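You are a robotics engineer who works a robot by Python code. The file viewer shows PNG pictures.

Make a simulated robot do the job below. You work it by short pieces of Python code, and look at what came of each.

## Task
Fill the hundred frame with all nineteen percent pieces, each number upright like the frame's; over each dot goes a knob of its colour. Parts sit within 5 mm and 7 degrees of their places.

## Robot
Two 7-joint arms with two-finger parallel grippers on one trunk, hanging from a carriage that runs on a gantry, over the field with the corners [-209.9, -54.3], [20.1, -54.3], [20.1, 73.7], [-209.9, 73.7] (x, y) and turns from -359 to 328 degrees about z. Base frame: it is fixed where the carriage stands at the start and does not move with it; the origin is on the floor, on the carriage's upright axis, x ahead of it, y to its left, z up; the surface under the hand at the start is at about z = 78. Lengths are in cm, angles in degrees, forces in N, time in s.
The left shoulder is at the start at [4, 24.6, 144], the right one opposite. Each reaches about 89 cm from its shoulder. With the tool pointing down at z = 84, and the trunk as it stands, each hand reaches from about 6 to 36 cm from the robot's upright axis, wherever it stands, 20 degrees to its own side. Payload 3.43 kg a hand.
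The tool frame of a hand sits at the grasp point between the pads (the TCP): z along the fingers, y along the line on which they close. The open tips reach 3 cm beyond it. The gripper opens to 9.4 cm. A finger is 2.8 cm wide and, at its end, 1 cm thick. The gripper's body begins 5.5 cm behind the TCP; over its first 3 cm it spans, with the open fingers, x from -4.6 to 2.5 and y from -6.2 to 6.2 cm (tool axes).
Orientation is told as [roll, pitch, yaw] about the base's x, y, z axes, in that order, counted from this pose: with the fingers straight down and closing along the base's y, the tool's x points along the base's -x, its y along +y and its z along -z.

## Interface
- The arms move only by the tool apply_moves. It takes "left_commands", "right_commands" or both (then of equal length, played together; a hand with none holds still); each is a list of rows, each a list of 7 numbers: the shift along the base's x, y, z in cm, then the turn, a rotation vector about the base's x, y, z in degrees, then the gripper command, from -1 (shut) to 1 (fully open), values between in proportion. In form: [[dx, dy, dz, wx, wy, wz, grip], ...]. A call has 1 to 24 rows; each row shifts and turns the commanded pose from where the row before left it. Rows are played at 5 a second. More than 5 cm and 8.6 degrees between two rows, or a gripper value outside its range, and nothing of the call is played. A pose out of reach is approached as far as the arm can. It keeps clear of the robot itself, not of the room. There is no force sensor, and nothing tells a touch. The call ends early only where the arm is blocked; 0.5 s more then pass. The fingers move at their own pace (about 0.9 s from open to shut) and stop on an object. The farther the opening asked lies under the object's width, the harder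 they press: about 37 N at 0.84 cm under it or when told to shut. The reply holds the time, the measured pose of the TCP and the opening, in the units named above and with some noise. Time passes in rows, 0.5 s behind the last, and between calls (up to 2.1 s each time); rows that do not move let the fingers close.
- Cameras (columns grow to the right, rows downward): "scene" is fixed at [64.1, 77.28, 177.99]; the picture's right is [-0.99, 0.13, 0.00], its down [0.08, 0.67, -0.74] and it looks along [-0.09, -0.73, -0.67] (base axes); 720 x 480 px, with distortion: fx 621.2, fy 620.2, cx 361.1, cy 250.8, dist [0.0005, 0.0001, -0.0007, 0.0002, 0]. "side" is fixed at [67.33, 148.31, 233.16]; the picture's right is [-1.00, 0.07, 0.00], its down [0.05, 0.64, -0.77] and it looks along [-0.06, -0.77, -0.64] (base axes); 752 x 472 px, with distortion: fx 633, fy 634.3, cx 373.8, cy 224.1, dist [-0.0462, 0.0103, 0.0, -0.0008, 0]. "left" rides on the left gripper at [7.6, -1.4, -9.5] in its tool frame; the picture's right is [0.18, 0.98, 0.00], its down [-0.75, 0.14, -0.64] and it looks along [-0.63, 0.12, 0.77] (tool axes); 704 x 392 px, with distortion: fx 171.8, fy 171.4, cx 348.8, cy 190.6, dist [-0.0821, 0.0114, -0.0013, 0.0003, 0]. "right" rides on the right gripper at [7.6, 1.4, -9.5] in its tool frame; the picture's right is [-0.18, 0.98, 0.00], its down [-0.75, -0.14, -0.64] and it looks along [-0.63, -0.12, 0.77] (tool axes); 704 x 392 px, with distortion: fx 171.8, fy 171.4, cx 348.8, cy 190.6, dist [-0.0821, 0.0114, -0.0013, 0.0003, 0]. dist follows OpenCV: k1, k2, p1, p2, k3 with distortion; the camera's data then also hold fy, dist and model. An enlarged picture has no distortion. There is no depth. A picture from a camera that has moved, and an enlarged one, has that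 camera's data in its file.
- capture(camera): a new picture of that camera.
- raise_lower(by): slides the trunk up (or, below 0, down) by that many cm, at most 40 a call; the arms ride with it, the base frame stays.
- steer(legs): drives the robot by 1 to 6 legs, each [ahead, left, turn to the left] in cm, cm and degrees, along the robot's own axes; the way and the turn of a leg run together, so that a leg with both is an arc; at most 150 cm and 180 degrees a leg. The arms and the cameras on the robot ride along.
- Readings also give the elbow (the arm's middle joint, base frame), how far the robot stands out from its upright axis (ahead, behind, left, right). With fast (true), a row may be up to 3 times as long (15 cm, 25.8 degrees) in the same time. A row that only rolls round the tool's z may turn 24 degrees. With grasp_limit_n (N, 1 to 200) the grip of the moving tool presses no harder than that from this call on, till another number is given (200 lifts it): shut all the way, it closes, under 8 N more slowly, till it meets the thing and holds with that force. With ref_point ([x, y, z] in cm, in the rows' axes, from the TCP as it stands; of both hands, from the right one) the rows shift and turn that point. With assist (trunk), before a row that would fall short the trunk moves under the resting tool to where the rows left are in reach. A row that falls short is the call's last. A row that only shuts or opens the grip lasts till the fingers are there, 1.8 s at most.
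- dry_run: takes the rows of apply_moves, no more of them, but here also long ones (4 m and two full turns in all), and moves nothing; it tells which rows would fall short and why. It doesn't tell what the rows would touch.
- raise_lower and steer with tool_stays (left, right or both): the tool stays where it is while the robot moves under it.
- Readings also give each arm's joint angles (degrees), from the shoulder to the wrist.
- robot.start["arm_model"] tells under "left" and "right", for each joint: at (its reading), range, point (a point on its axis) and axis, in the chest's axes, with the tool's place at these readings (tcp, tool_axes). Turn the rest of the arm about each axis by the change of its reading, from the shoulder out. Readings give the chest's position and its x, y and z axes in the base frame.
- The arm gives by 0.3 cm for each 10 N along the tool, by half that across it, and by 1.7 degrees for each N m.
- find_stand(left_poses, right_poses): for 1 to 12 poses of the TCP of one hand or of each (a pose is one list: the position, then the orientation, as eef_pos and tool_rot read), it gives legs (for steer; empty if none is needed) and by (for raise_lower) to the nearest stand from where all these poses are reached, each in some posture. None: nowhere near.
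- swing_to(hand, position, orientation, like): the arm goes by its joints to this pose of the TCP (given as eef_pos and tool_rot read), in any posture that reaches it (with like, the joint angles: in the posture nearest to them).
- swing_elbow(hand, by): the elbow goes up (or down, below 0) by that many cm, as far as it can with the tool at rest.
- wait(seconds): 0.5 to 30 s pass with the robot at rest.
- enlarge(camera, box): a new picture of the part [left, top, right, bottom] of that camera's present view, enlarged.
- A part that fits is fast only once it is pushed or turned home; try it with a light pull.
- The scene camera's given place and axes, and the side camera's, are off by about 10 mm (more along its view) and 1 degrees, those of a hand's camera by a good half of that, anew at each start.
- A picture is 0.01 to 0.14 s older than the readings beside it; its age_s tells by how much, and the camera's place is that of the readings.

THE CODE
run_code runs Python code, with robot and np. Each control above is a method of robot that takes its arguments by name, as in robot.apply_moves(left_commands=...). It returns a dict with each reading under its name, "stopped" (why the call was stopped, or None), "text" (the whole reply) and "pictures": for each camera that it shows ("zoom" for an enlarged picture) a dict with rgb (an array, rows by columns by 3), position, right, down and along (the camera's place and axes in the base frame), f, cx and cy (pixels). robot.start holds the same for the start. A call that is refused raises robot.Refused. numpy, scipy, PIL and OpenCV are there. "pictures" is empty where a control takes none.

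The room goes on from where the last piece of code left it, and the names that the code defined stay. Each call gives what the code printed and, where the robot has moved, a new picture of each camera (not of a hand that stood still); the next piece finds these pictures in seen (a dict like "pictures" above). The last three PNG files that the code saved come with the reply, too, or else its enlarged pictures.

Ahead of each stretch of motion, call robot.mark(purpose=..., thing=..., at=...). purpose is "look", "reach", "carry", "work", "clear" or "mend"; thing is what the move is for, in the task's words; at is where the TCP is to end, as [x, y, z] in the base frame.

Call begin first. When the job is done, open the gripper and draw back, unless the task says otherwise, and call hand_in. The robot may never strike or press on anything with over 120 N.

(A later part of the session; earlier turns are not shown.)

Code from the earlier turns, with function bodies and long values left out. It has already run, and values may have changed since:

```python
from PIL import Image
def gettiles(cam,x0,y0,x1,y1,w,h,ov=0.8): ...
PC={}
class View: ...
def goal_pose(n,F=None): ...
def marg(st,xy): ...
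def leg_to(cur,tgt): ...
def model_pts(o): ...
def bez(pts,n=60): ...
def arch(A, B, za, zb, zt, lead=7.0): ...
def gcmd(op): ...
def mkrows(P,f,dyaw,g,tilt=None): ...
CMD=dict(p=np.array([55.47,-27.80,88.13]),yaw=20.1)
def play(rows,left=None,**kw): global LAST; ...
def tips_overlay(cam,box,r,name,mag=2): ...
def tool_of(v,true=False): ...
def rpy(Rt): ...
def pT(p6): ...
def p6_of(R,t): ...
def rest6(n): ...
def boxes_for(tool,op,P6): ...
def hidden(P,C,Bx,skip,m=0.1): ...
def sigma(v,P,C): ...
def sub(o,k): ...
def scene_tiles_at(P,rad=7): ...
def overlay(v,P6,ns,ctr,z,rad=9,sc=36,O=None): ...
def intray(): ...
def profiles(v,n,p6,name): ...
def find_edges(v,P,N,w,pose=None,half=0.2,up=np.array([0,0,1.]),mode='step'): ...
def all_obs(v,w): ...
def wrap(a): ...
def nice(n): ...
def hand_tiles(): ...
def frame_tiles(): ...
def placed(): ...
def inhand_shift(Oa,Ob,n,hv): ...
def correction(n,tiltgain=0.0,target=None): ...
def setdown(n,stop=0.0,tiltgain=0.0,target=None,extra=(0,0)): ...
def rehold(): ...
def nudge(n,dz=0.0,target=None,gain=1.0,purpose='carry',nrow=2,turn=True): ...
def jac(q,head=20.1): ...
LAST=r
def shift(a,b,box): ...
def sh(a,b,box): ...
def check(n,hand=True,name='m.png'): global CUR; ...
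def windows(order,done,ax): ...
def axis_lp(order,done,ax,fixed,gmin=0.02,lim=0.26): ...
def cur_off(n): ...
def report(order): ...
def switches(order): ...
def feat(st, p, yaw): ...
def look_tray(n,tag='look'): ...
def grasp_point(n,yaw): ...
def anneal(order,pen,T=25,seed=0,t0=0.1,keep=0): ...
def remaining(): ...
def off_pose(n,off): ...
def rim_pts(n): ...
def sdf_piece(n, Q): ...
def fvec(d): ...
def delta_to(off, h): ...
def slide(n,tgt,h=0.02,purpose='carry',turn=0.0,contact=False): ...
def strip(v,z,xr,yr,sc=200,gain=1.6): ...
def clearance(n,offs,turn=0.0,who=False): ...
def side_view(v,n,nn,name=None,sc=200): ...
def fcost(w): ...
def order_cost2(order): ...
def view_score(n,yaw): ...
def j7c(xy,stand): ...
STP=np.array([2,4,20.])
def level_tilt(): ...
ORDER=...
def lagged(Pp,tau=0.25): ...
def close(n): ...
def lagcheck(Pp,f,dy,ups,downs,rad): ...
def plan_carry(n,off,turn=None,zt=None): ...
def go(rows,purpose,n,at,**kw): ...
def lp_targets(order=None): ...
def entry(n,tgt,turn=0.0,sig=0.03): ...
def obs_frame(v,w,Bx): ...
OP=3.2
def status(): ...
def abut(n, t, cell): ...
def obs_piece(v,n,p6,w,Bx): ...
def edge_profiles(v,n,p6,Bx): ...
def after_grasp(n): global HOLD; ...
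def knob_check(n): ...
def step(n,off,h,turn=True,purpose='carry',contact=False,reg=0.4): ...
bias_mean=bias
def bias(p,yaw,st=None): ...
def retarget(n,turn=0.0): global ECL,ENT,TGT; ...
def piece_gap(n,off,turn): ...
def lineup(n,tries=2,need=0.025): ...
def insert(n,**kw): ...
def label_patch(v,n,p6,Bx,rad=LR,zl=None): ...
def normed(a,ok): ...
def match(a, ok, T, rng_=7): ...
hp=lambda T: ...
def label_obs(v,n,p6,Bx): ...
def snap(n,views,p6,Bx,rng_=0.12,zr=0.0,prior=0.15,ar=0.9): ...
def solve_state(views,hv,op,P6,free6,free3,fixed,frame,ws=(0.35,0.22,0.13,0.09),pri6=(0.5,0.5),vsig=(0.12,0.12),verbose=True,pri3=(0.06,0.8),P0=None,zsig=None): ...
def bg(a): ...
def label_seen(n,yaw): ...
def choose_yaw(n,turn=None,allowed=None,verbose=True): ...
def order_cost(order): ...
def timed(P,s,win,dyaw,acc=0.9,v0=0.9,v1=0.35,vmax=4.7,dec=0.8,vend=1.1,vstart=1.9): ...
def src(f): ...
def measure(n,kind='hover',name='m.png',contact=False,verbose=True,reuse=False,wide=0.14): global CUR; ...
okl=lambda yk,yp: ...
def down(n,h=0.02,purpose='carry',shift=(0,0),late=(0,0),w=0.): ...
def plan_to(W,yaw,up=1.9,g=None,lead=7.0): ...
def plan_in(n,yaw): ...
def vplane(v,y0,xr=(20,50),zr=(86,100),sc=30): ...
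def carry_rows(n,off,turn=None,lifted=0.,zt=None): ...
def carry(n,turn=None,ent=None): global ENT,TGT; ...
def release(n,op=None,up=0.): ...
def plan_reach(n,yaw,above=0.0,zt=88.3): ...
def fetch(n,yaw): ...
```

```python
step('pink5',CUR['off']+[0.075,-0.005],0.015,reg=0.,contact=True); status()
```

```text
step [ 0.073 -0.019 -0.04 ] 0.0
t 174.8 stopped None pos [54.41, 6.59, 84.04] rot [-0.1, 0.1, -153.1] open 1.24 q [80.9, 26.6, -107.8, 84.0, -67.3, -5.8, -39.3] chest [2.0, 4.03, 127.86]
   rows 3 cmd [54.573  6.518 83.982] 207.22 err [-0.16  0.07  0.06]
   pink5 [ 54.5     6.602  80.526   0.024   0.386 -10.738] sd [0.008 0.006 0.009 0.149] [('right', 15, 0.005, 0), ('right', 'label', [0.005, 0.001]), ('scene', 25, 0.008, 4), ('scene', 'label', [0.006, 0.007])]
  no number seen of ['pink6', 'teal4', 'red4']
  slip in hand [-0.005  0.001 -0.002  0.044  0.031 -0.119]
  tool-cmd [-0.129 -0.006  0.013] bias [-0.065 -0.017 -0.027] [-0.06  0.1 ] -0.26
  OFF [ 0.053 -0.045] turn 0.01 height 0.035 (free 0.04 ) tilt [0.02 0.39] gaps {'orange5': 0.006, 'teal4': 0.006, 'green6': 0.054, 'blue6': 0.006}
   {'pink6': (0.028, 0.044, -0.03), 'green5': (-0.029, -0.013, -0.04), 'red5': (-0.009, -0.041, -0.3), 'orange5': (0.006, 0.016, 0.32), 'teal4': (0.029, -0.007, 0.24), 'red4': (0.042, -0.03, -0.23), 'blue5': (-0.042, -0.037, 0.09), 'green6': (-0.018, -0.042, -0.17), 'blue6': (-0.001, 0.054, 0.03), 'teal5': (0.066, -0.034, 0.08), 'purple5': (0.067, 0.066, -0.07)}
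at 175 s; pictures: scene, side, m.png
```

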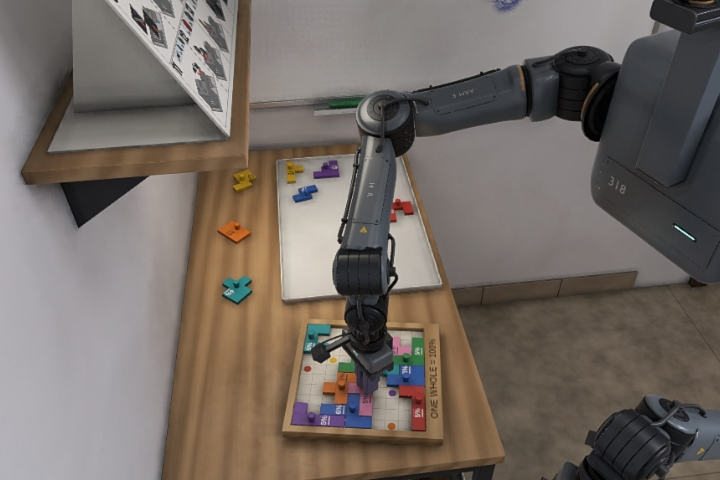

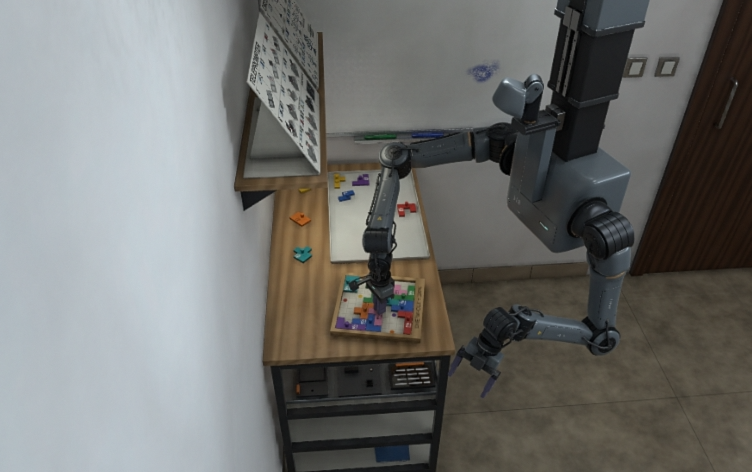

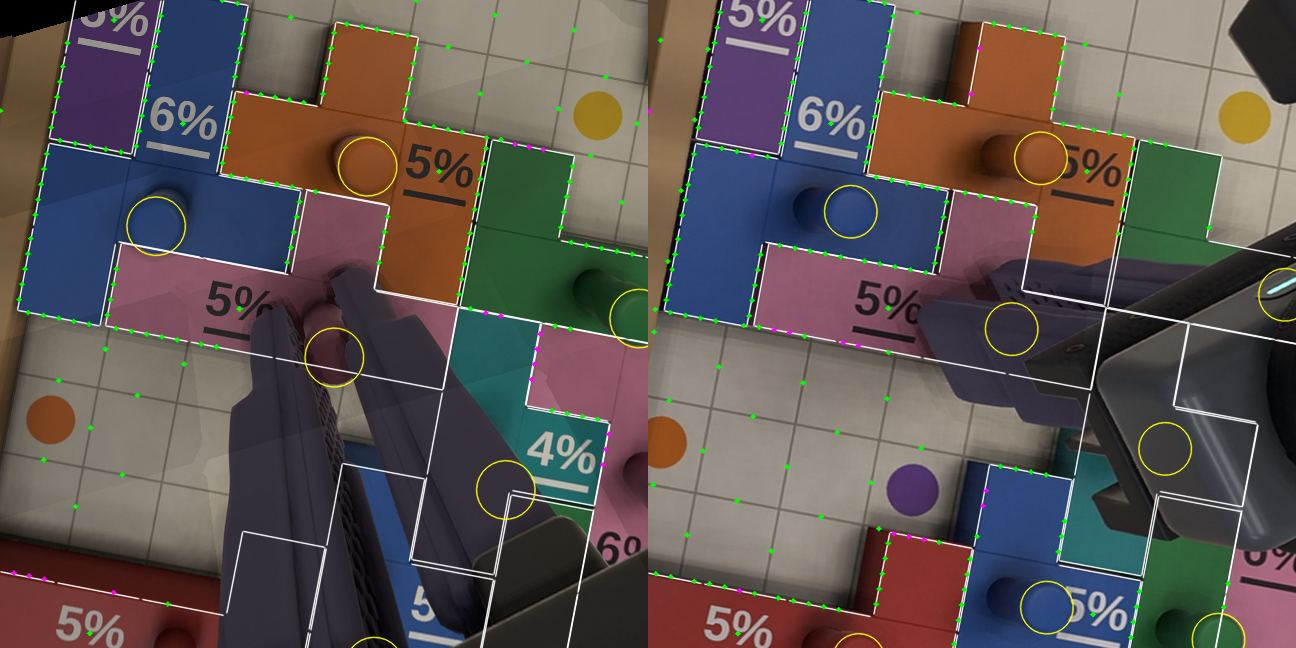

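```python
release('pink5',up=2.2); assert abs(CUR['zfree'])<0.15
report(remaining())
rem=remaining(); pts=np.array([PC[n]['pose'][:2] for n in rem]+[goal_pose(n)[:2] for n in rem]); print(rem)
print('A',marg(np.array(STP),pts).round(1))
res=[]
for x in np.arange(4,20.1,2):
    for y in np.arange(-20,4,2):
        for h in range(0,50,4):
            m=marg(np.array([x,y,h]),pts); res.append((m.min(),x,y,h,m.round(0).tolist()))
res.sort(reverse=True)
for r in res[:12]: print(r)
print({k:v for k,v in LAST.items() if k not in('text','pictures')}); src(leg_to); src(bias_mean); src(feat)
```

```text
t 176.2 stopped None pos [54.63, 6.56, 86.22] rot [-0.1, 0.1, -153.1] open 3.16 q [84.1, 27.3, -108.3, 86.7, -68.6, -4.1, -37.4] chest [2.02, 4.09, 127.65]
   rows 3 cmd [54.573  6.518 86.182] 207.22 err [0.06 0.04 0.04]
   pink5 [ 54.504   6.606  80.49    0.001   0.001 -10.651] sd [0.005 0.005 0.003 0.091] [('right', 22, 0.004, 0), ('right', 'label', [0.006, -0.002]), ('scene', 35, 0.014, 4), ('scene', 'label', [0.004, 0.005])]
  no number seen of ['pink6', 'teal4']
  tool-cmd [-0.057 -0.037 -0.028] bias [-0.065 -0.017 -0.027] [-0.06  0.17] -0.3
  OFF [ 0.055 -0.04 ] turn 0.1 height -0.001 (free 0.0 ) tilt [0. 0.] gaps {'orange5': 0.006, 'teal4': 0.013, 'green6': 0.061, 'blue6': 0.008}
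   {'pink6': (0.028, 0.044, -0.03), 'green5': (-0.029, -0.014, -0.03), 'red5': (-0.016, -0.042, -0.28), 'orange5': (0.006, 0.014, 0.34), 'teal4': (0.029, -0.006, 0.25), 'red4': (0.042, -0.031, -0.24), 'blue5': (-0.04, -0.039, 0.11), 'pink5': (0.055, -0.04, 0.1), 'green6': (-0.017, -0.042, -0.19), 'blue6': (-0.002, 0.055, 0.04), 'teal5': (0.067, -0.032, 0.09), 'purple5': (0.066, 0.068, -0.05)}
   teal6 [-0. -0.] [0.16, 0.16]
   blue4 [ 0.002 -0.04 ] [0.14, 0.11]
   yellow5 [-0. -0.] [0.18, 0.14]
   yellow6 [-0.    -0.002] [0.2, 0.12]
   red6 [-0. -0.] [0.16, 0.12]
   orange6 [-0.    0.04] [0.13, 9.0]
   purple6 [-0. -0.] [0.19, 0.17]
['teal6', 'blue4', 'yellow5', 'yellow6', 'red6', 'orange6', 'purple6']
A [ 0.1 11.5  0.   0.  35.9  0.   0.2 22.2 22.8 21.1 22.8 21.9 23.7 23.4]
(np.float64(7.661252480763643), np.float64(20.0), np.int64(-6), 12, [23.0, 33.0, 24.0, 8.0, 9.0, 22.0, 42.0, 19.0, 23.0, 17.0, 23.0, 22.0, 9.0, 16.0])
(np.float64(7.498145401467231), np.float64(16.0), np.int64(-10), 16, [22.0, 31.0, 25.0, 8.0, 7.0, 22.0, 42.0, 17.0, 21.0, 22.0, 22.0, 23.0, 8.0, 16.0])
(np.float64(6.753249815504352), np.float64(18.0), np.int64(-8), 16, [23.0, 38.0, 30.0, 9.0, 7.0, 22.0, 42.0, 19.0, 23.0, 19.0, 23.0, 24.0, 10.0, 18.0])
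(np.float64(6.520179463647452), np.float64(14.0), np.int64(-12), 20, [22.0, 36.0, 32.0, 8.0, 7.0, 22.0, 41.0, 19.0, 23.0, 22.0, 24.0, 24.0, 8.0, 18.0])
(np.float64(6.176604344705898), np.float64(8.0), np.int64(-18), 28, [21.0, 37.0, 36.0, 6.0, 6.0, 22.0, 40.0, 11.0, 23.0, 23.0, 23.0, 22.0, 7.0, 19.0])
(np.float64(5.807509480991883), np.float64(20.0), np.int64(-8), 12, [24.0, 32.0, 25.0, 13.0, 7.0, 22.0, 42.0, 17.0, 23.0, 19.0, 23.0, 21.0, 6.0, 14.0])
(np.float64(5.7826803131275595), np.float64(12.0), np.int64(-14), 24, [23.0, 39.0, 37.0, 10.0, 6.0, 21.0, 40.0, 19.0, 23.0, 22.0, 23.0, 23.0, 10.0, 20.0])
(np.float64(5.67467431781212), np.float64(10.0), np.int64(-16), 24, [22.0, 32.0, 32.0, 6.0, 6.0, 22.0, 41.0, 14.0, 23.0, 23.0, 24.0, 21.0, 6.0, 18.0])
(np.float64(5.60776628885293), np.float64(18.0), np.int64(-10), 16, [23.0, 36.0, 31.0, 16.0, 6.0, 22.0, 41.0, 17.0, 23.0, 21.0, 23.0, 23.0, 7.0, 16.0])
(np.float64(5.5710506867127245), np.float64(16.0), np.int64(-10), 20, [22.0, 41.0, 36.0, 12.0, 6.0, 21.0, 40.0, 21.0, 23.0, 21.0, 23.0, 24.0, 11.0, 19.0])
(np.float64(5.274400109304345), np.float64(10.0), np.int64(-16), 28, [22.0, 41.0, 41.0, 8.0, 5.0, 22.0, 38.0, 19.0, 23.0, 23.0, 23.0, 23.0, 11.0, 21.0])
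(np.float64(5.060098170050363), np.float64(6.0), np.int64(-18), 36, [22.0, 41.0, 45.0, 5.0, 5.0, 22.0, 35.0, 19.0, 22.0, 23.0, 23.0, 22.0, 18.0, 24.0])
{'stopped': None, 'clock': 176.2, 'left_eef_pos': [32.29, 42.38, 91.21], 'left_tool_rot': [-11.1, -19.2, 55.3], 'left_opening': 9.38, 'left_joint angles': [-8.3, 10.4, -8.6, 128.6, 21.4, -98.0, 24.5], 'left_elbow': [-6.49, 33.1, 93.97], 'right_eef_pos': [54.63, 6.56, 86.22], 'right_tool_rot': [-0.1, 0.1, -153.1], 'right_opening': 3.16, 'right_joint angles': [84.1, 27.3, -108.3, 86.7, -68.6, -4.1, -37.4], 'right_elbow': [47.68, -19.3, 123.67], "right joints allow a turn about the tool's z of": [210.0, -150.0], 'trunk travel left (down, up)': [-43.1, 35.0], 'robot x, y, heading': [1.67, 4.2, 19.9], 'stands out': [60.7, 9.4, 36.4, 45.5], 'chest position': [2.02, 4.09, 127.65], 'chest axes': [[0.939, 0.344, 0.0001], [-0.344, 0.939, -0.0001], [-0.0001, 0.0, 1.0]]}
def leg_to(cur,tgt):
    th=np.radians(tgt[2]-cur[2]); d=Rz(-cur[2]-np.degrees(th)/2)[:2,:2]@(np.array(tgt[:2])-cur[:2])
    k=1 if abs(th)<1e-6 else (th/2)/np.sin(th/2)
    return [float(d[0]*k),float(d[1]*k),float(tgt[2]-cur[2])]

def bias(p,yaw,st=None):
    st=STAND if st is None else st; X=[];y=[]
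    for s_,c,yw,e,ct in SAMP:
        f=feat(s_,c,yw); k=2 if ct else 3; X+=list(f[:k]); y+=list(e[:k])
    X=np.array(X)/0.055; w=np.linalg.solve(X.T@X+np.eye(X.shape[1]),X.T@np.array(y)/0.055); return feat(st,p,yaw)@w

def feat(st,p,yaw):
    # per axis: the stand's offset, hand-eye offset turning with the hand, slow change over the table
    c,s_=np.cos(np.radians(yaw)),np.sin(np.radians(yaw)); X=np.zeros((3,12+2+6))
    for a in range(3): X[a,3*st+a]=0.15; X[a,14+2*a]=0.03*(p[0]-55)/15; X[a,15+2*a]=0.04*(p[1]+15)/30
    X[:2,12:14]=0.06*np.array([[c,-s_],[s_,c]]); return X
at 176 s; pictures: scene, right, side, m.png
```

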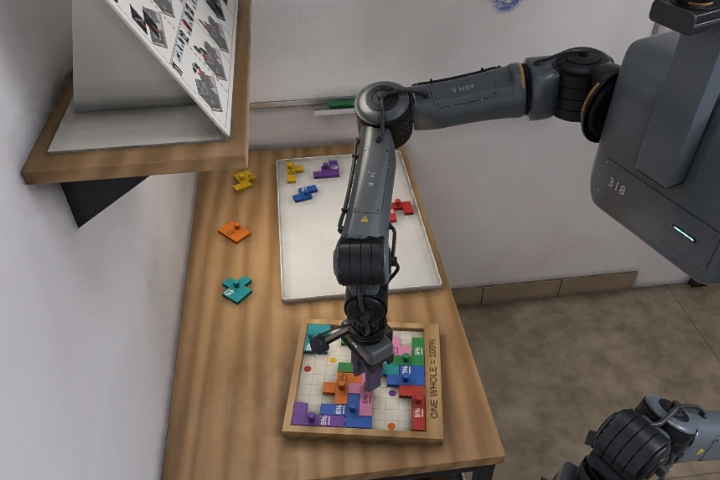

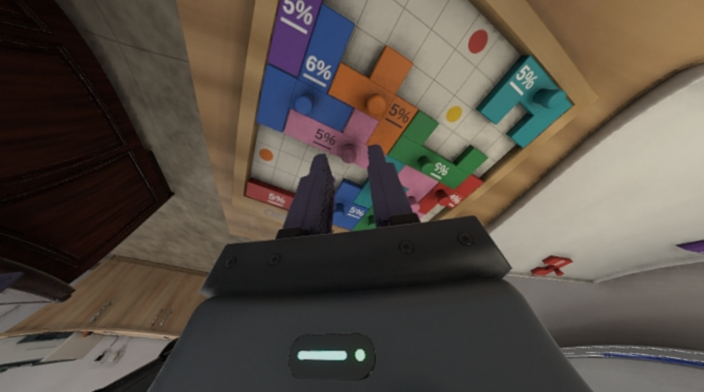

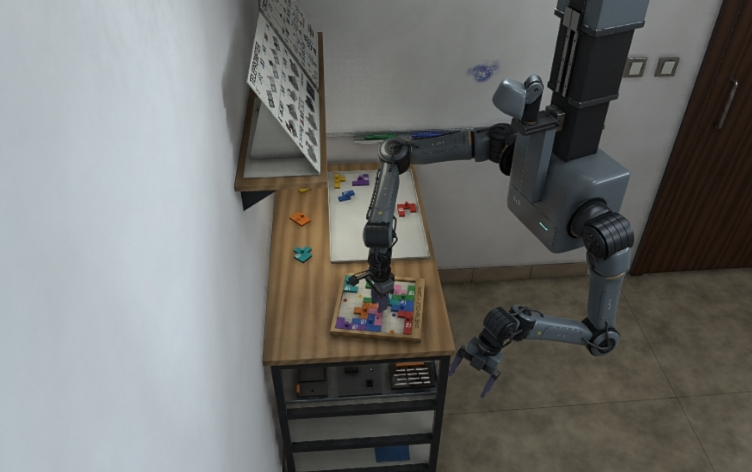

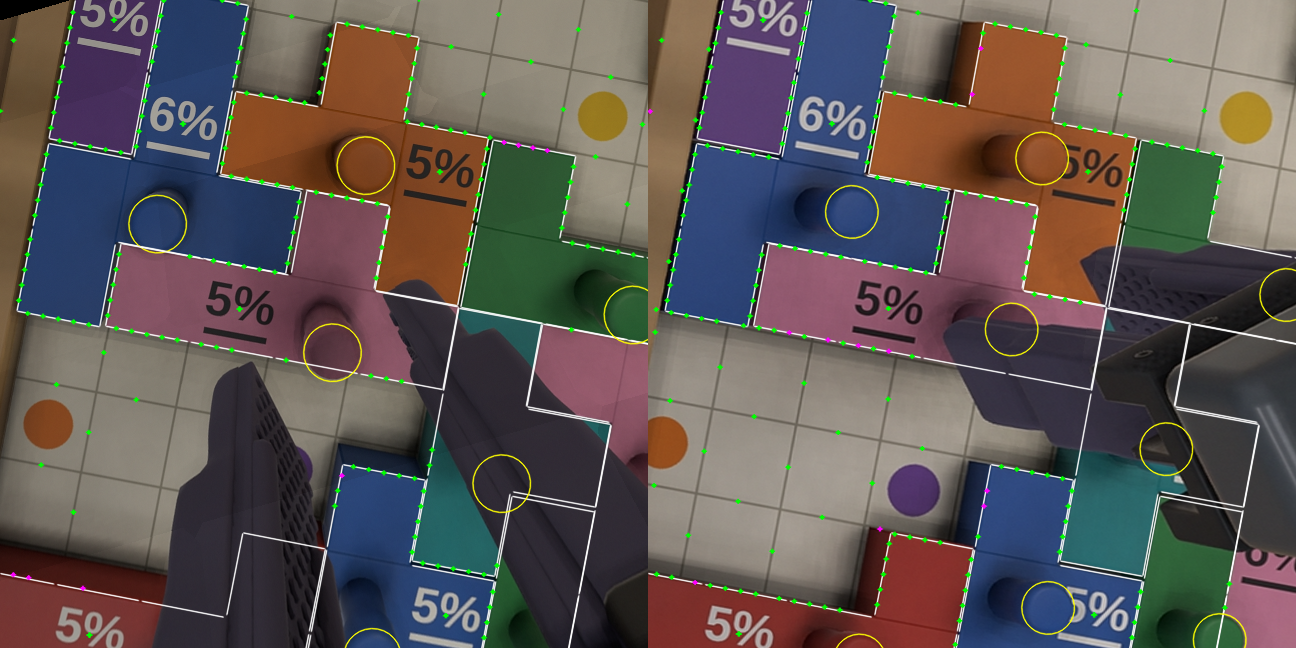

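```python
for o in (['red6','teal6','blue4','yellow6','yellow5','orange6','purple6'],['red6','teal6','yellow6','blue4','yellow5','purple6','orange6']):
    print(o); report(o)
choose_yaw('red6')
rem=[n for n in remaining() if n!='red6']; pts=np.array([PC[n]['pose'][:2] for n in rem]+[goal_pose(n)[:2] for n in rem]); print(rem)
res=[]
for x in np.arange(4,20.1,2):
    for y in np.arange(-24,4,2):
        for h in range(0,56,4):
            m=marg(np.array([x,y,h]),pts); res.append((round(m.min(),1),x,y,h,m.round(0).tolist()))
res.sort(reverse=True)
for r in res[:14]: print(r)
```

```text
['red6', 'teal6', 'blue4', 'yellow6', 'yellow5', 'orange6', 'purple6']
   red6 [ 0.04 -0.04] [0.16, 0.17]
   teal6 [-0. -0.] [0.16, 0.16]
   blue4 [ 0.002 -0.04 ] [0.14, 0.11]
   yellow6 [-0.    -0.002] [0.18, 0.12]
   yellow5 [-0. -0.] [0.18, 0.14]
   orange6 [-0.    0.04] [0.13, 9.0]
   purple6 [-0. -0.] [0.19, 0.17]
['red6', 'teal6', 'yellow6', 'blue4', 'yellow5', 'purple6', 'orange6']
   red6 [ 0.04  -0.042] [0.16, 0.17]
   teal6 [-0. -0.] [0.16, 0.16]
   yellow6 [-0.    -0.002] [0.18, 0.12]
   blue4 [ 0.002 -0.002] [0.14, 0.11]
   yellow5 [-0. -0.] [0.18, 0.14]
   purple6 [-0.    -0.046] [0.19, 9.0]
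   orange6 [-0. -0.] [0.13, 0.22]
c 104 148 [(161, 240, 0.017, 0.8, 1.0), (176, 255, 0.019, 0.9, 1.0), (206, 285, 0.019, 1.0, 1.0), (146, 225, 0.017, 0.5, 1.0), (191, 270, 0.019, 1.0, 1.0), (-34, 45, 0.01, 0.5, 1.0), (131, 210, 0.017, 0.2, 1.0), (-19, 60, 0.012, 0.2, 1.0)]
['teal6', 'blue4', 'yellow5', 'yellow6', 'orange6', 'purple6']
(np.float64(20.1), np.float64(6.0), np.int64(-22), 44, [22.0, 36.0, 40.0, 20.0, 23.0, 21.0, 21.0, 21.0, 23.0, 23.0, 20.0, 23.0])
(np.float64(20.0), np.float64(8.0), np.int64(-20), 40, [22.0, 37.0, 41.0, 22.0, 22.0, 28.0, 22.0, 23.0, 23.0, 23.0, 20.0, 24.0])
(np.float64(19.6), np.float64(12.0), np.int64(-14), 36, [22.0, 36.0, 41.0, 21.0, 22.0, 25.0, 23.0, 22.0, 20.0, 23.0, 20.0, 23.0])
(np.float64(19.1), np.float64(12.0), np.int64(-16), 36, [23.0, 36.0, 41.0, 26.0, 22.0, 26.0, 23.0, 22.0, 22.0, 23.0, 19.0, 21.0])
(np.float64(18.6), np.float64(14.0), np.int64(-12), 32, [23.0, 37.0, 43.0, 20.0, 22.0, 31.0, 24.0, 22.0, 19.0, 23.0, 20.0, 23.0])
(np.float64(18.3), np.float64(14.0), np.int64(-14), 32, [22.0, 37.0, 42.0, 24.0, 22.0, 31.0, 23.0, 22.0, 21.0, 23.0, 18.0, 23.0])
(np.float64(18.0), np.float64(12.0), np.int64(-14), 32, [23.0, 39.0, 44.0, 18.0, 21.0, 33.0, 22.0, 22.0, 22.0, 23.0, 18.0, 22.0])
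(np.float64(17.6), np.float64(10.0), np.int64(-16), 36, [22.0, 38.0, 43.0, 18.0, 22.0, 31.0, 22.0, 22.0, 22.0, 22.0, 20.0, 23.0])
(np.float64(17.6), np.float64(10.0), np.int64(-18), 36, [23.0, 38.0, 42.0, 23.0, 21.0, 31.0, 22.0, 23.0, 23.0, 22.0, 18.0, 22.0])
(np.float64(17.5), np.float64(16.0), np.int64(-14), 32, [22.0, 35.0, 40.0, 29.0, 21.0, 24.0, 24.0, 23.0, 19.0, 24.0, 17.0, 23.0])
(np.float64(17.2), np.float64(16.0), np.int64(-12), 32, [23.0, 35.0, 41.0, 28.0, 22.0, 25.0, 23.0, 22.0, 17.0, 24.0, 20.0, 24.0])
(np.float64(16.9), np.float64(16.0), np.int64(-10), 28, [22.0, 38.0, 44.0, 20.0, 21.0, 33.0, 24.0, 22.0, 17.0, 23.0, 19.0, 24.0])
(np.float64(16.6), np.float64(12.0), np.int64(-18), 36, [23.0, 36.0, 40.0, 28.0, 22.0, 25.0, 22.0, 23.0, 22.0, 22.0, 17.0, 21.0])
(np.float64(16.6), np.float64(6.0), np.int64(-24), 44, [22.0, 36.0, 39.0, 25.0, 23.0, 20.0, 18.0, 22.0, 23.0, 23.0, 17.0, 23.0])
at 176 s; pictures: none, as the robot has not moved
```

```python
ORDER[:]=[n for n in ORDER if PC[n].get('placed')]+['red6','teal6','blue4','yellow6','yellow5','purple6','orange6']; print(remaining())
fetch('red6',165)
```

```text
['red6', 'teal6', 'blue4', 'yellow6', 'yellow5', 'purple6', 'orange6']
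rows 18 lag [0.2]
t 180.3 stopped None pos [38.93, -50.18, 82.94] rot [-0.1, 0.1, 164.7] open 3.16 q [82.5, 110.5, -121.0, 100.2, -51.9, -3.7, -66.9] chest [2.02, 4.09, 127.62]
   rows 18 cmd [ 39.012 -50.215  82.882] 165.0 err [-0.08  0.03  0.06]
  knob in the tool [ 0.115 -0.044  3.35 ] edge points 42
t 181.6 stopped None pos [38.92, -50.18, 82.92] rot [-0.1, 0.1, 164.7] open 1.22 q [82.5, 110.5, -121.0, 100.2, -51.9, -3.7, -66.9] chest [2.01, 4.09, 127.62]
   rows 1 cmd [ 39.012 -50.215  82.882] 165.0 err [-0.09  0.03  0.04]
   red6 [ 38.94  -50.186  79.496   0.002  -0.017 -90.038] sd [0.007 0.008 0.003 0.117] [('right', 30, 0.006, 0), ('right', 'label', [0.001, -0.001]), ('scene', 55, 0.007, 2), ('scene', 'label', [-0.0, 0.002])]
  moved by grasp [-0.006 -0.026  0.05 ] in hand [ 0.132 -0.031  3.319] tool-cmd [-0.212  0.041 -0.067] [0.083 0.103] -0.4 ref pts 0
at 182 s; pictures: scene, right, side, g.png
```

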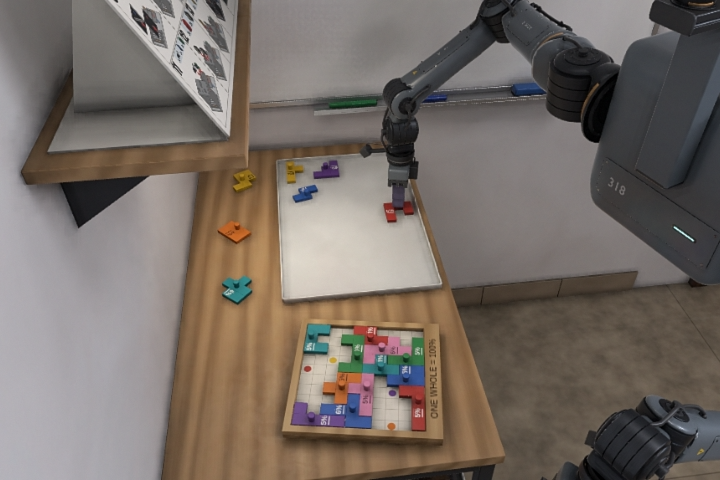

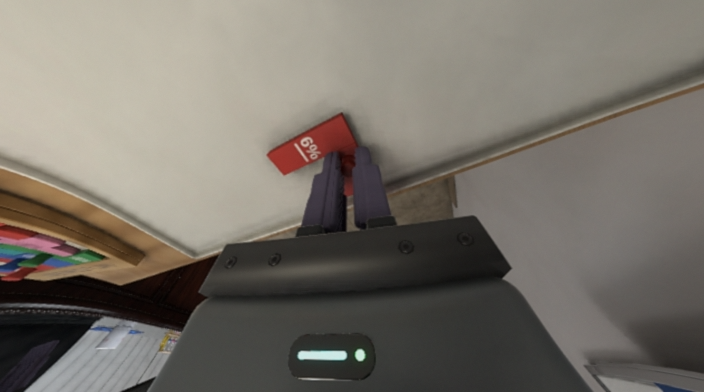

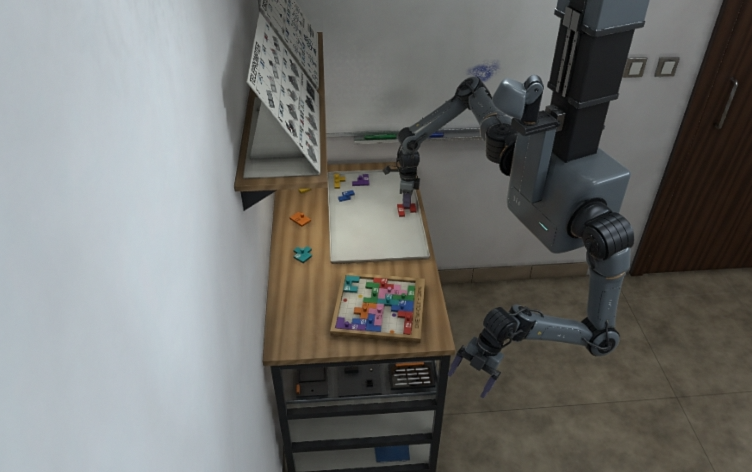

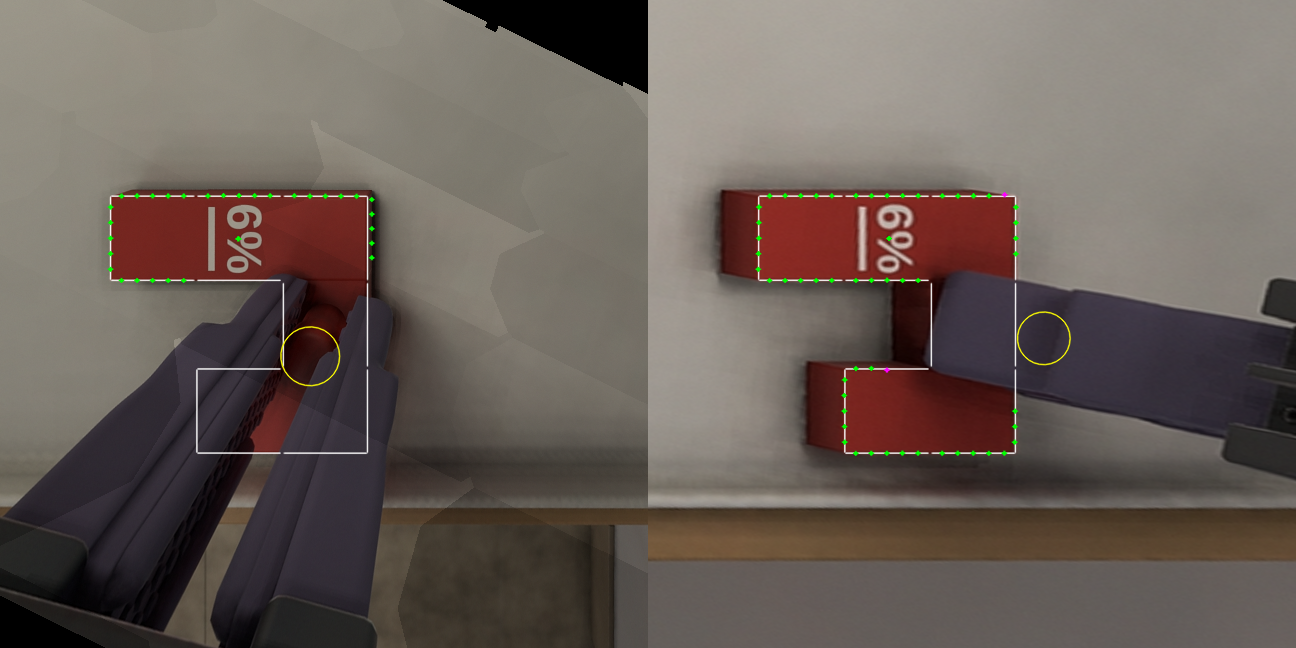

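```python
carry('red6')
```

```text
rows 20 lag [0.   0.09 0.28]
t 185.9 stopped None pos [65.27, -0.49, 85.56] rot [0.2, 0.1, -116.1] open 1.22 q [82.1, 29.5, -107.2, 65.3, -67.8, 2.2, -96.6] chest [2.02, 4.1, 127.98]
   rows 20 cmd [65.361 -0.466 85.545] 244.28 err [-0.09 -0.02  0.01]
   red6 [ 65.254  -0.359  82.194  -0.021  -0.051 -10.781] sd [0.009 0.009 0.01  0.155] [('right', 30, 0.006, 0), ('right', 'label', [0.002, 0.005]), ('scene', 42, 0.019, 7), ('scene', 'label', [-0.004, -0.008])]
  no number seen of ['teal5']
  slip in hand [ 0.    -0.006  0.008  0.024  0.056 -0.093]
  tool-cmd [-0.152 -0.023 -0.035] bias [-0.039  0.019 -0.036] [0.21 0.1 ] -0.35
  OFF [-0.088 -0.077] turn -0.03 height 1.703 (free 1.72 ) tilt [-0.02 -0.05] gaps {'far': 0.146, 'orange5': -0.048, 'green6': 0.037, 'teal5': 0.014}
target [ 0.03 -0.03] entry [ 0.01 -0.01] p 0.892 clear 0.048
at 186 s; pictures: scene, right, side, m.png
```

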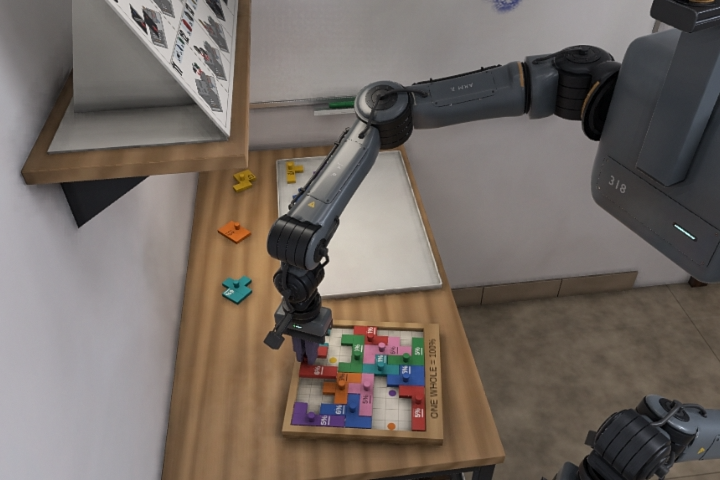

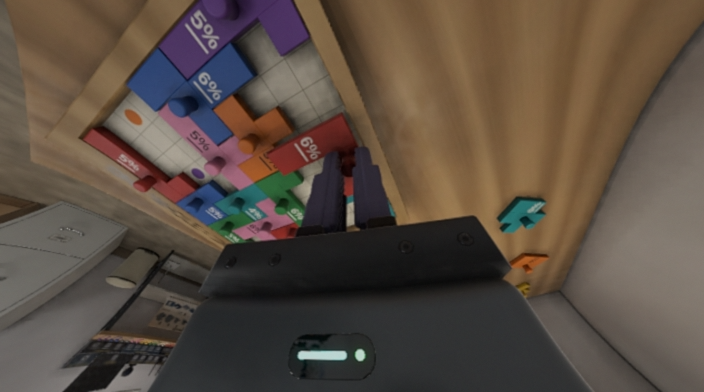

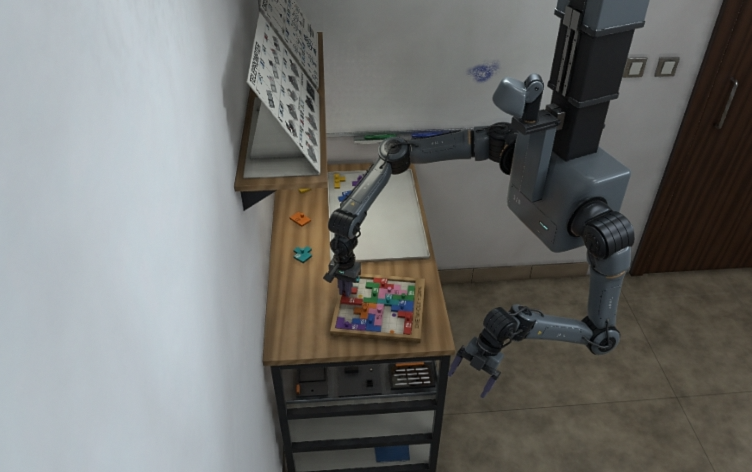

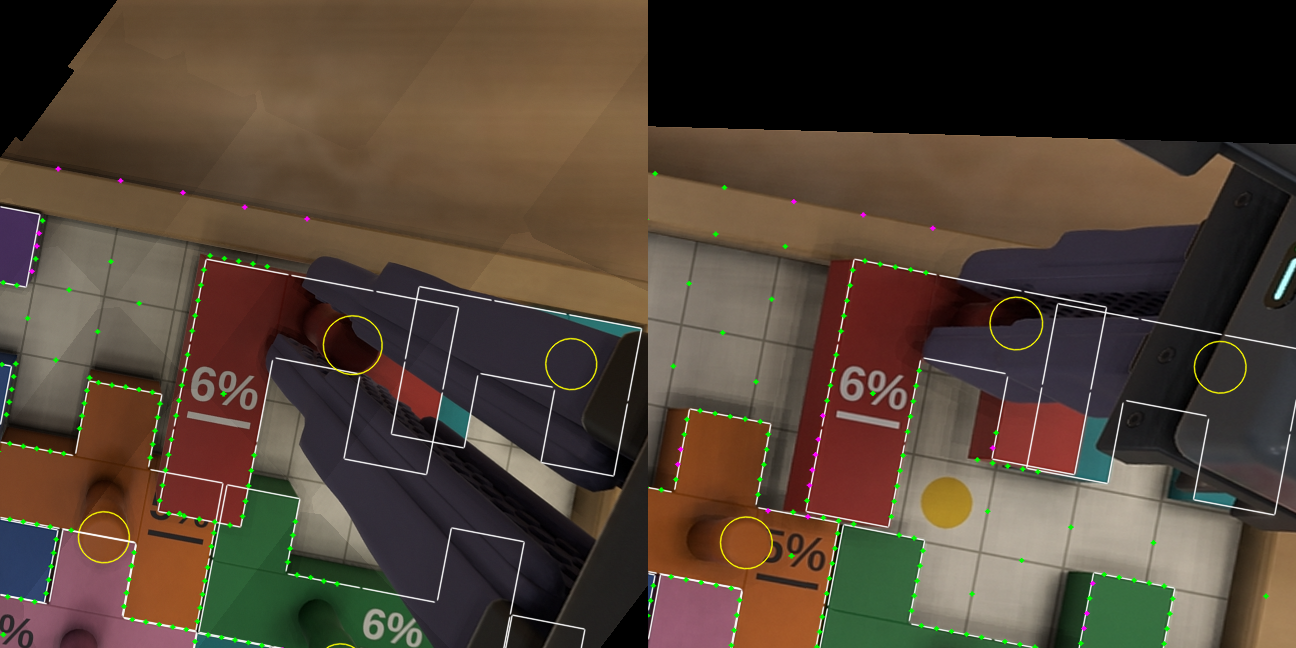

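```python
step('red6',np.array([0.005,-0.02]),1.18,reg=0.); retarget('red6')
```

```text
step [ 0.102  0.039 -0.523] 0.0
t 186.9 stopped None pos [65.39, -0.28, 85.0] rot [0.2, 0.1, -116.1] open 1.22 q [81.6, 29.0, -107.4, 64.3, -67.3, 2.2, -97.0] chest [2.02, 4.09, 127.98]
   rows 3 cmd [65.463 -0.428 85.022] 244.28 err [-0.07  0.15 -0.02]
   red6 [ 65.365  -0.302  81.644  -0.076  -0.077 -10.748] sd [0.009 0.009 0.01  0.15 ] [('right', 30, 0.006, 0), ('right', 'label', [0.004, 0.005]), ('scene', 40, 0.019, 5), ('scene', 'label', [-0.013, -0.014])]
  no number seen of ['teal5']
  slip in hand [-0.005 -0.007  0.006 -0.064  0.051  0.012]
  tool-cmd [-0.146 -0.004 -0.053] bias [-0.101 -0.005 -0.019] [0.32 0.15] -0.36
  OFF [0.011 0.002] turn 0.0 height 1.153 (free 1.19 ) tilt [-0.08 -0.08] gaps {'far': 0.049, 'orange5': 0.051, 'green6': 0.135, 'teal5': 0.091}
target [ 0.03 -0.03] entry [ 0.01 -0.01] p 0.896 clear 0.05
at 187 s; pictures: scene, right, side, m.png
```

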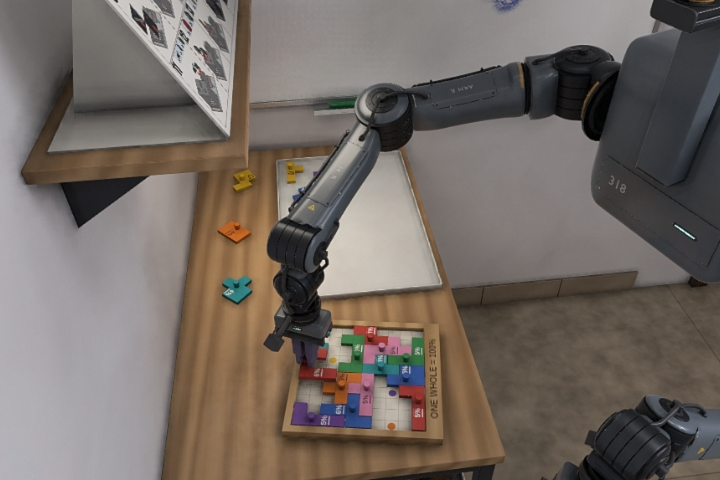

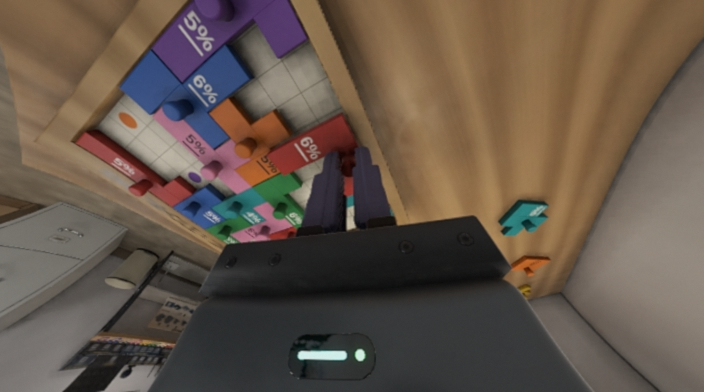

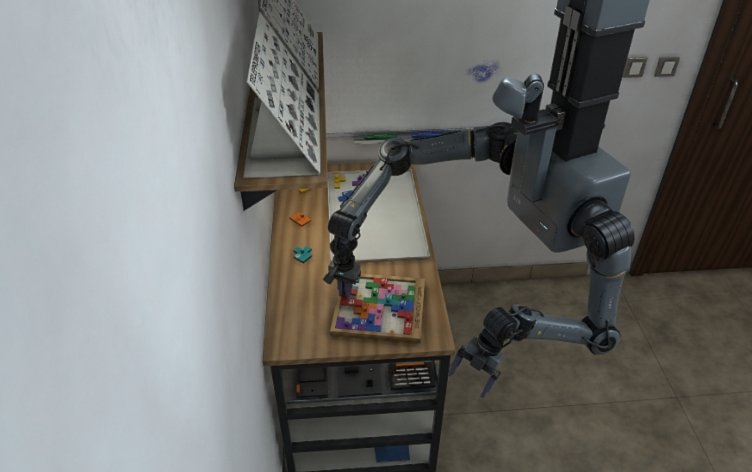

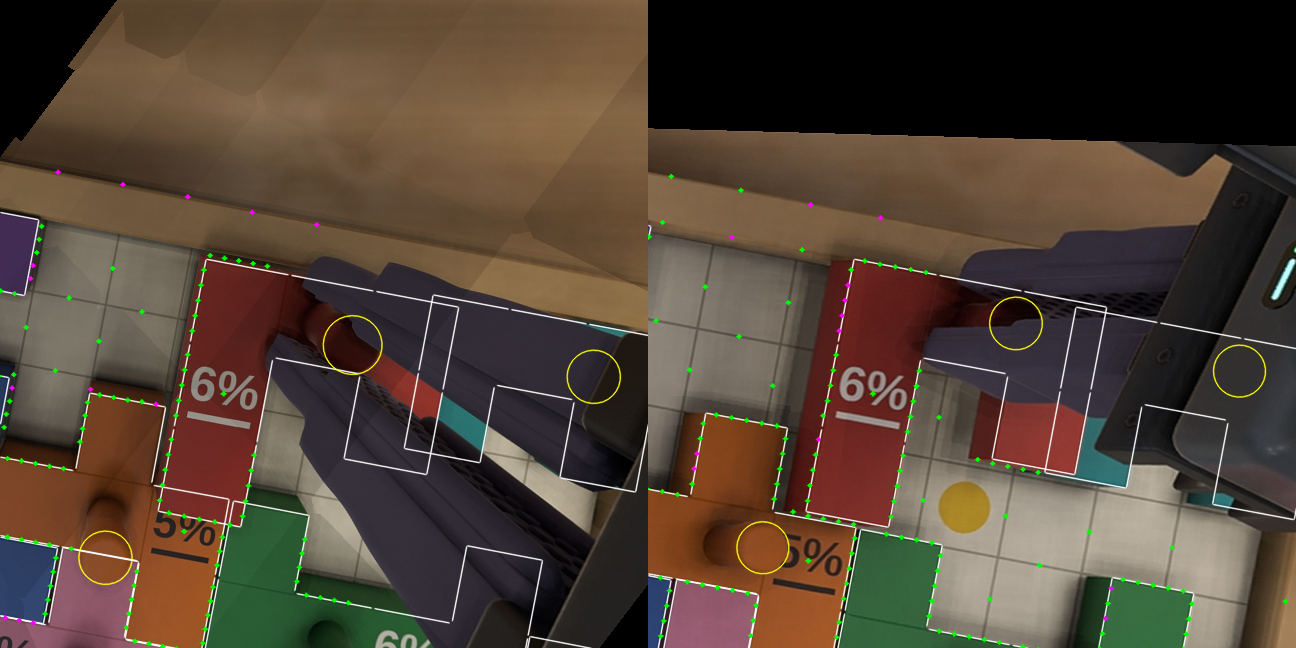

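```python
down('red6',h=0.0,shift=(0.0,-0.01),late=(0.025,-0.035)); status()
```

```text
t 188.1 stopped None pos [65.36, -0.42, 83.8] rot [0.2, 0.1, -116.1] open 1.22 q [80.5, 28.3, -107.8, 62.5, -66.2, 2.4, -97.8] chest [2.02, 4.09, 127.99]
   rows 5 cmd [65.479 -0.477 83.869] 244.28 err [-0.12  0.06 -0.07]
   red6 [ 65.409  -0.309  80.514  -0.331   0.16  -10.587] sd [0.009 0.008 0.01  0.156] [('right', 20, 0.004, 0), ('right', 'label', [0.009, -0.002]), ('scene', 30, 0.013, 4), ('scene', 'label', [-0.006, 0.003])]
  no number seen of ['teal5']
  slip in hand [-0.02   0.007 -0.007 -0.291  0.163  0.104]
  tool-cmd [-0.097  0.032 -0.019] bias [-0.104  0.004 -0.03 ] [0.26 0.14] -0.3
  OFF [0.056 0.003] turn 0.16 height 0.023 (free 0.03 ) tilt [-0.33  0.16] gaps {'far': -0.007, 'orange5': 0.093, 'green6': 0.15, 'teal5': 0.089}
   {'pink6': (0.027, 0.042, -0.08), 'green5': (-0.03, -0.014, -0.06), 'red5': (-0.023, -0.043, -0.3), 'orange5': (-0.0, 0.018, 0.32), 'teal4': (0.025, -0.006, 0.22), 'red4': (0.039, -0.028, -0.2), 'blue5': (-0.046, -0.035, 0.1), 'pink5': (0.05, -0.037, 0.05), 'green6': (-0.009, -0.044, -0.12), 'blue6': (-0.002, 0.055, 0.07), 'teal5': (0.065, -0.031, 0.08), 'purple5': (0.066, 0.071, -0.02)}
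at 188 s; pictures: scene, right, side, m.png
```

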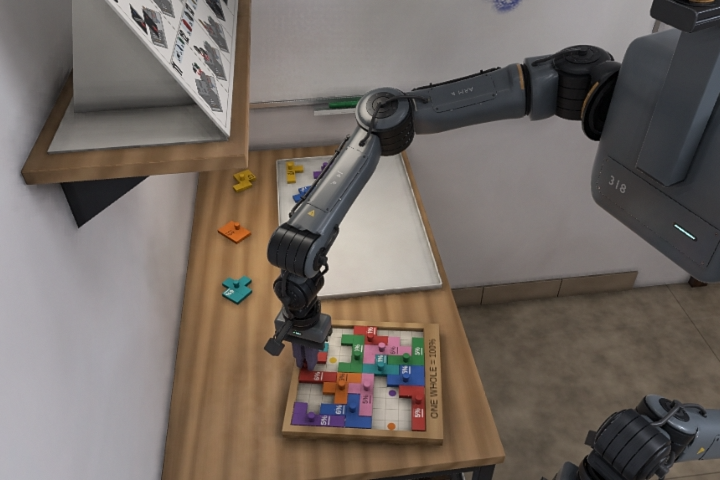

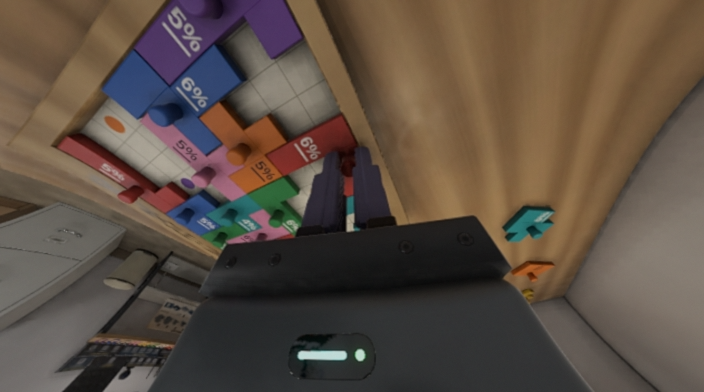

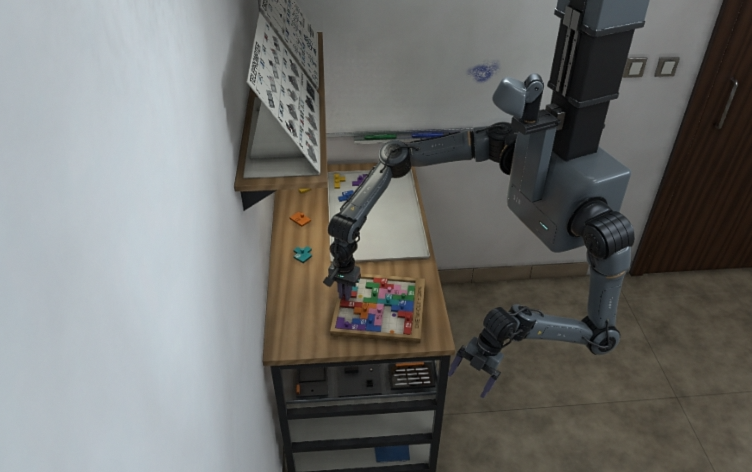

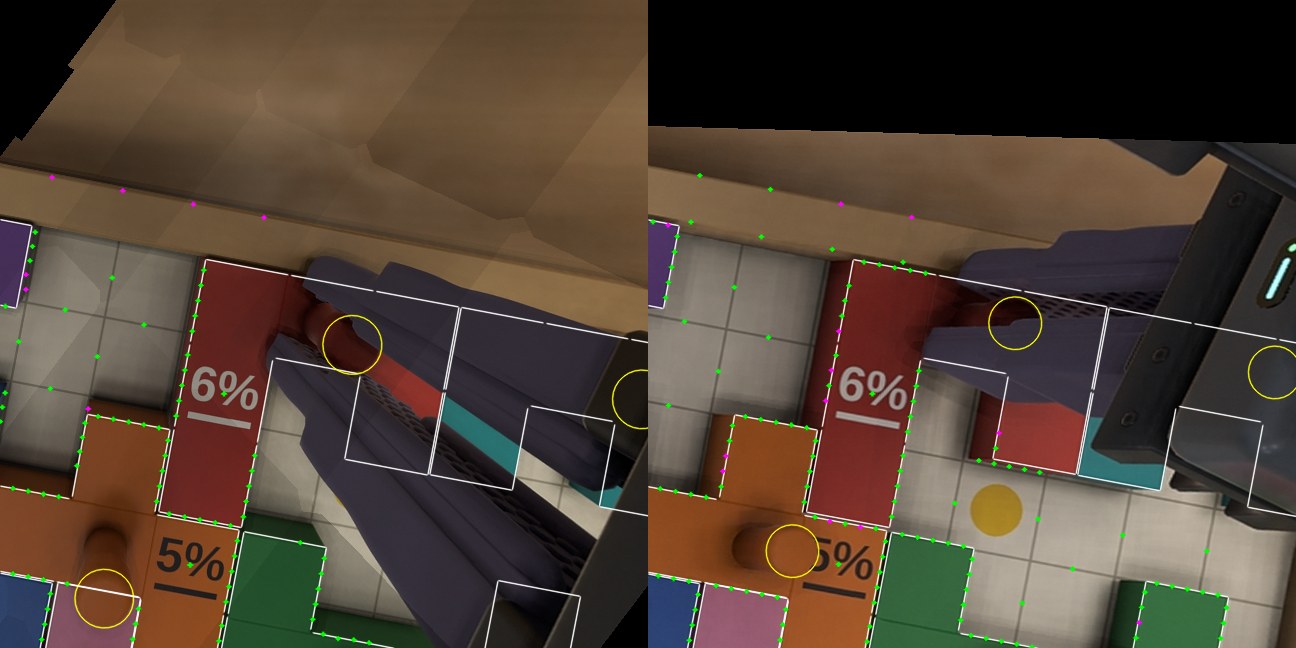

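```python
def release(n,op=None,up=0.):
    rows=[[0,0,0,0,0,0,gcmd(op or OP)]]+([[0,0,up*a,0,0,0,gcmd(op or OP)] for a in ((0.5,0.5) if up<3 else (0.27,0.43,0.3))] if up else [])
    robot.mark(purpose='clear',thing=nice(n),at=[round(float(a),2) for a in CMD['p']+[0,0,up]])
    play(rows); PC[n]['held']=False; PC[n]['placed']=True; PC[n]['pose']=CUR['p6'][[0,1,5]].copy()
    measure(n,kind='again'); status()
release('red6',up=4.4); assert abs(CUR['zfree'])<0.15
report(remaining())
sv=View('scene',gettiles('scene',130,120,300,480,120,80)); im=sv.ortho((70,100),(-90,20),78.0,10); Image.fromarray(im).save('a.png')
print(im.shape)
for n in remaining(): print(n,PC[n]['pose'],rest6(n)[2])
```

```text
t 189.8 stopped None pos [65.37, -0.45, 88.31] rot [0.2, 0.2, -116.1] open 3.14 q [85.9, 30.6, -108.4, 68.3, -69.5, 3.9, -94.8] chest [1.86, 4.16, 127.75]
   rows 4 cmd [65.479 -0.477 88.269] 244.28 err [-0.11  0.03  0.04]
   red6 [ 65.418  -0.316  80.491  -0.008   0.008 -10.694] sd [0.007 0.006 0.003 0.116] [('right', 37, 0.007, 0), ('right', 'label', [0.004, 0.008]), ('scene', 44, 0.016, 14), ('scene', 'label', [0.002, 0.009])]
  tool-cmd [-0.074  0.005 -0.011] bias [-0.104  0.004 -0.03 ] [0.23 0.19] -0.33
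  OFF [ 0.065 -0.004] turn 0.05 height 0.001 (free 0.02 ) tilt [-0.01  0.01] gaps {'far': -0.008, 'orange5': 0.094, 'green6': 0.164, 'teal5': 0.086}
   {'pink6': (0.026, 0.043, -0.1), 'green5': (-0.031, -0.012, -0.08), 'red5': (-0.022, -0.042, -0.3), 'orange5': (-0.0, 0.018, 0.3), 'teal4': (0.022, -0.008, 0.2), 'red4': (0.037, -0.028, -0.2), 'blue5': (-0.047, -0.034, 0.1), 'pink5': (0.05, -0.037, 0.05), 'green6': (-0.011, -0.044, -0.11), 'blue6': (-0.003, 0.054, 0.05), 'red6': (0.065, -0.004, 0.05), 'teal5': (0.065, -0.031, 0.1), 'purple5': (0.068, 0.069, -0.03)}
   teal6 [-0. -0.] [0.17, 0.16]
   blue4 [-0.    -0.004] [0.15, 0.11]
   yellow6 [-0.    -0.004] [0.2, 0.08]
   yellow5 [-0. -0.] [0.18, 0.14]
   purple6 [-0.    -0.048] [0.19, 9.0]
   orange6 [-0. -0.] [0.14, 0.22]
(300, 1100, 3)
teal6 [ 79.86  -25.93  137.292] 78.99325746622773
blue4 [ 62.126 -57.773  15.413] 79.4960735655876
yellow6 [ 79.323 -67.961  26.912] 78.99325746622773
yellow5 [ 65.927 -70.753  90.002] 79.4960735655876
purple6 [ 56.136 -69.546  90.002] 79.4960735655876
orange6 [ 80.126 -46.647 132.917] 78.99325746622773
at 190 s; pictures: scene, right, side, m.png, a.png
```

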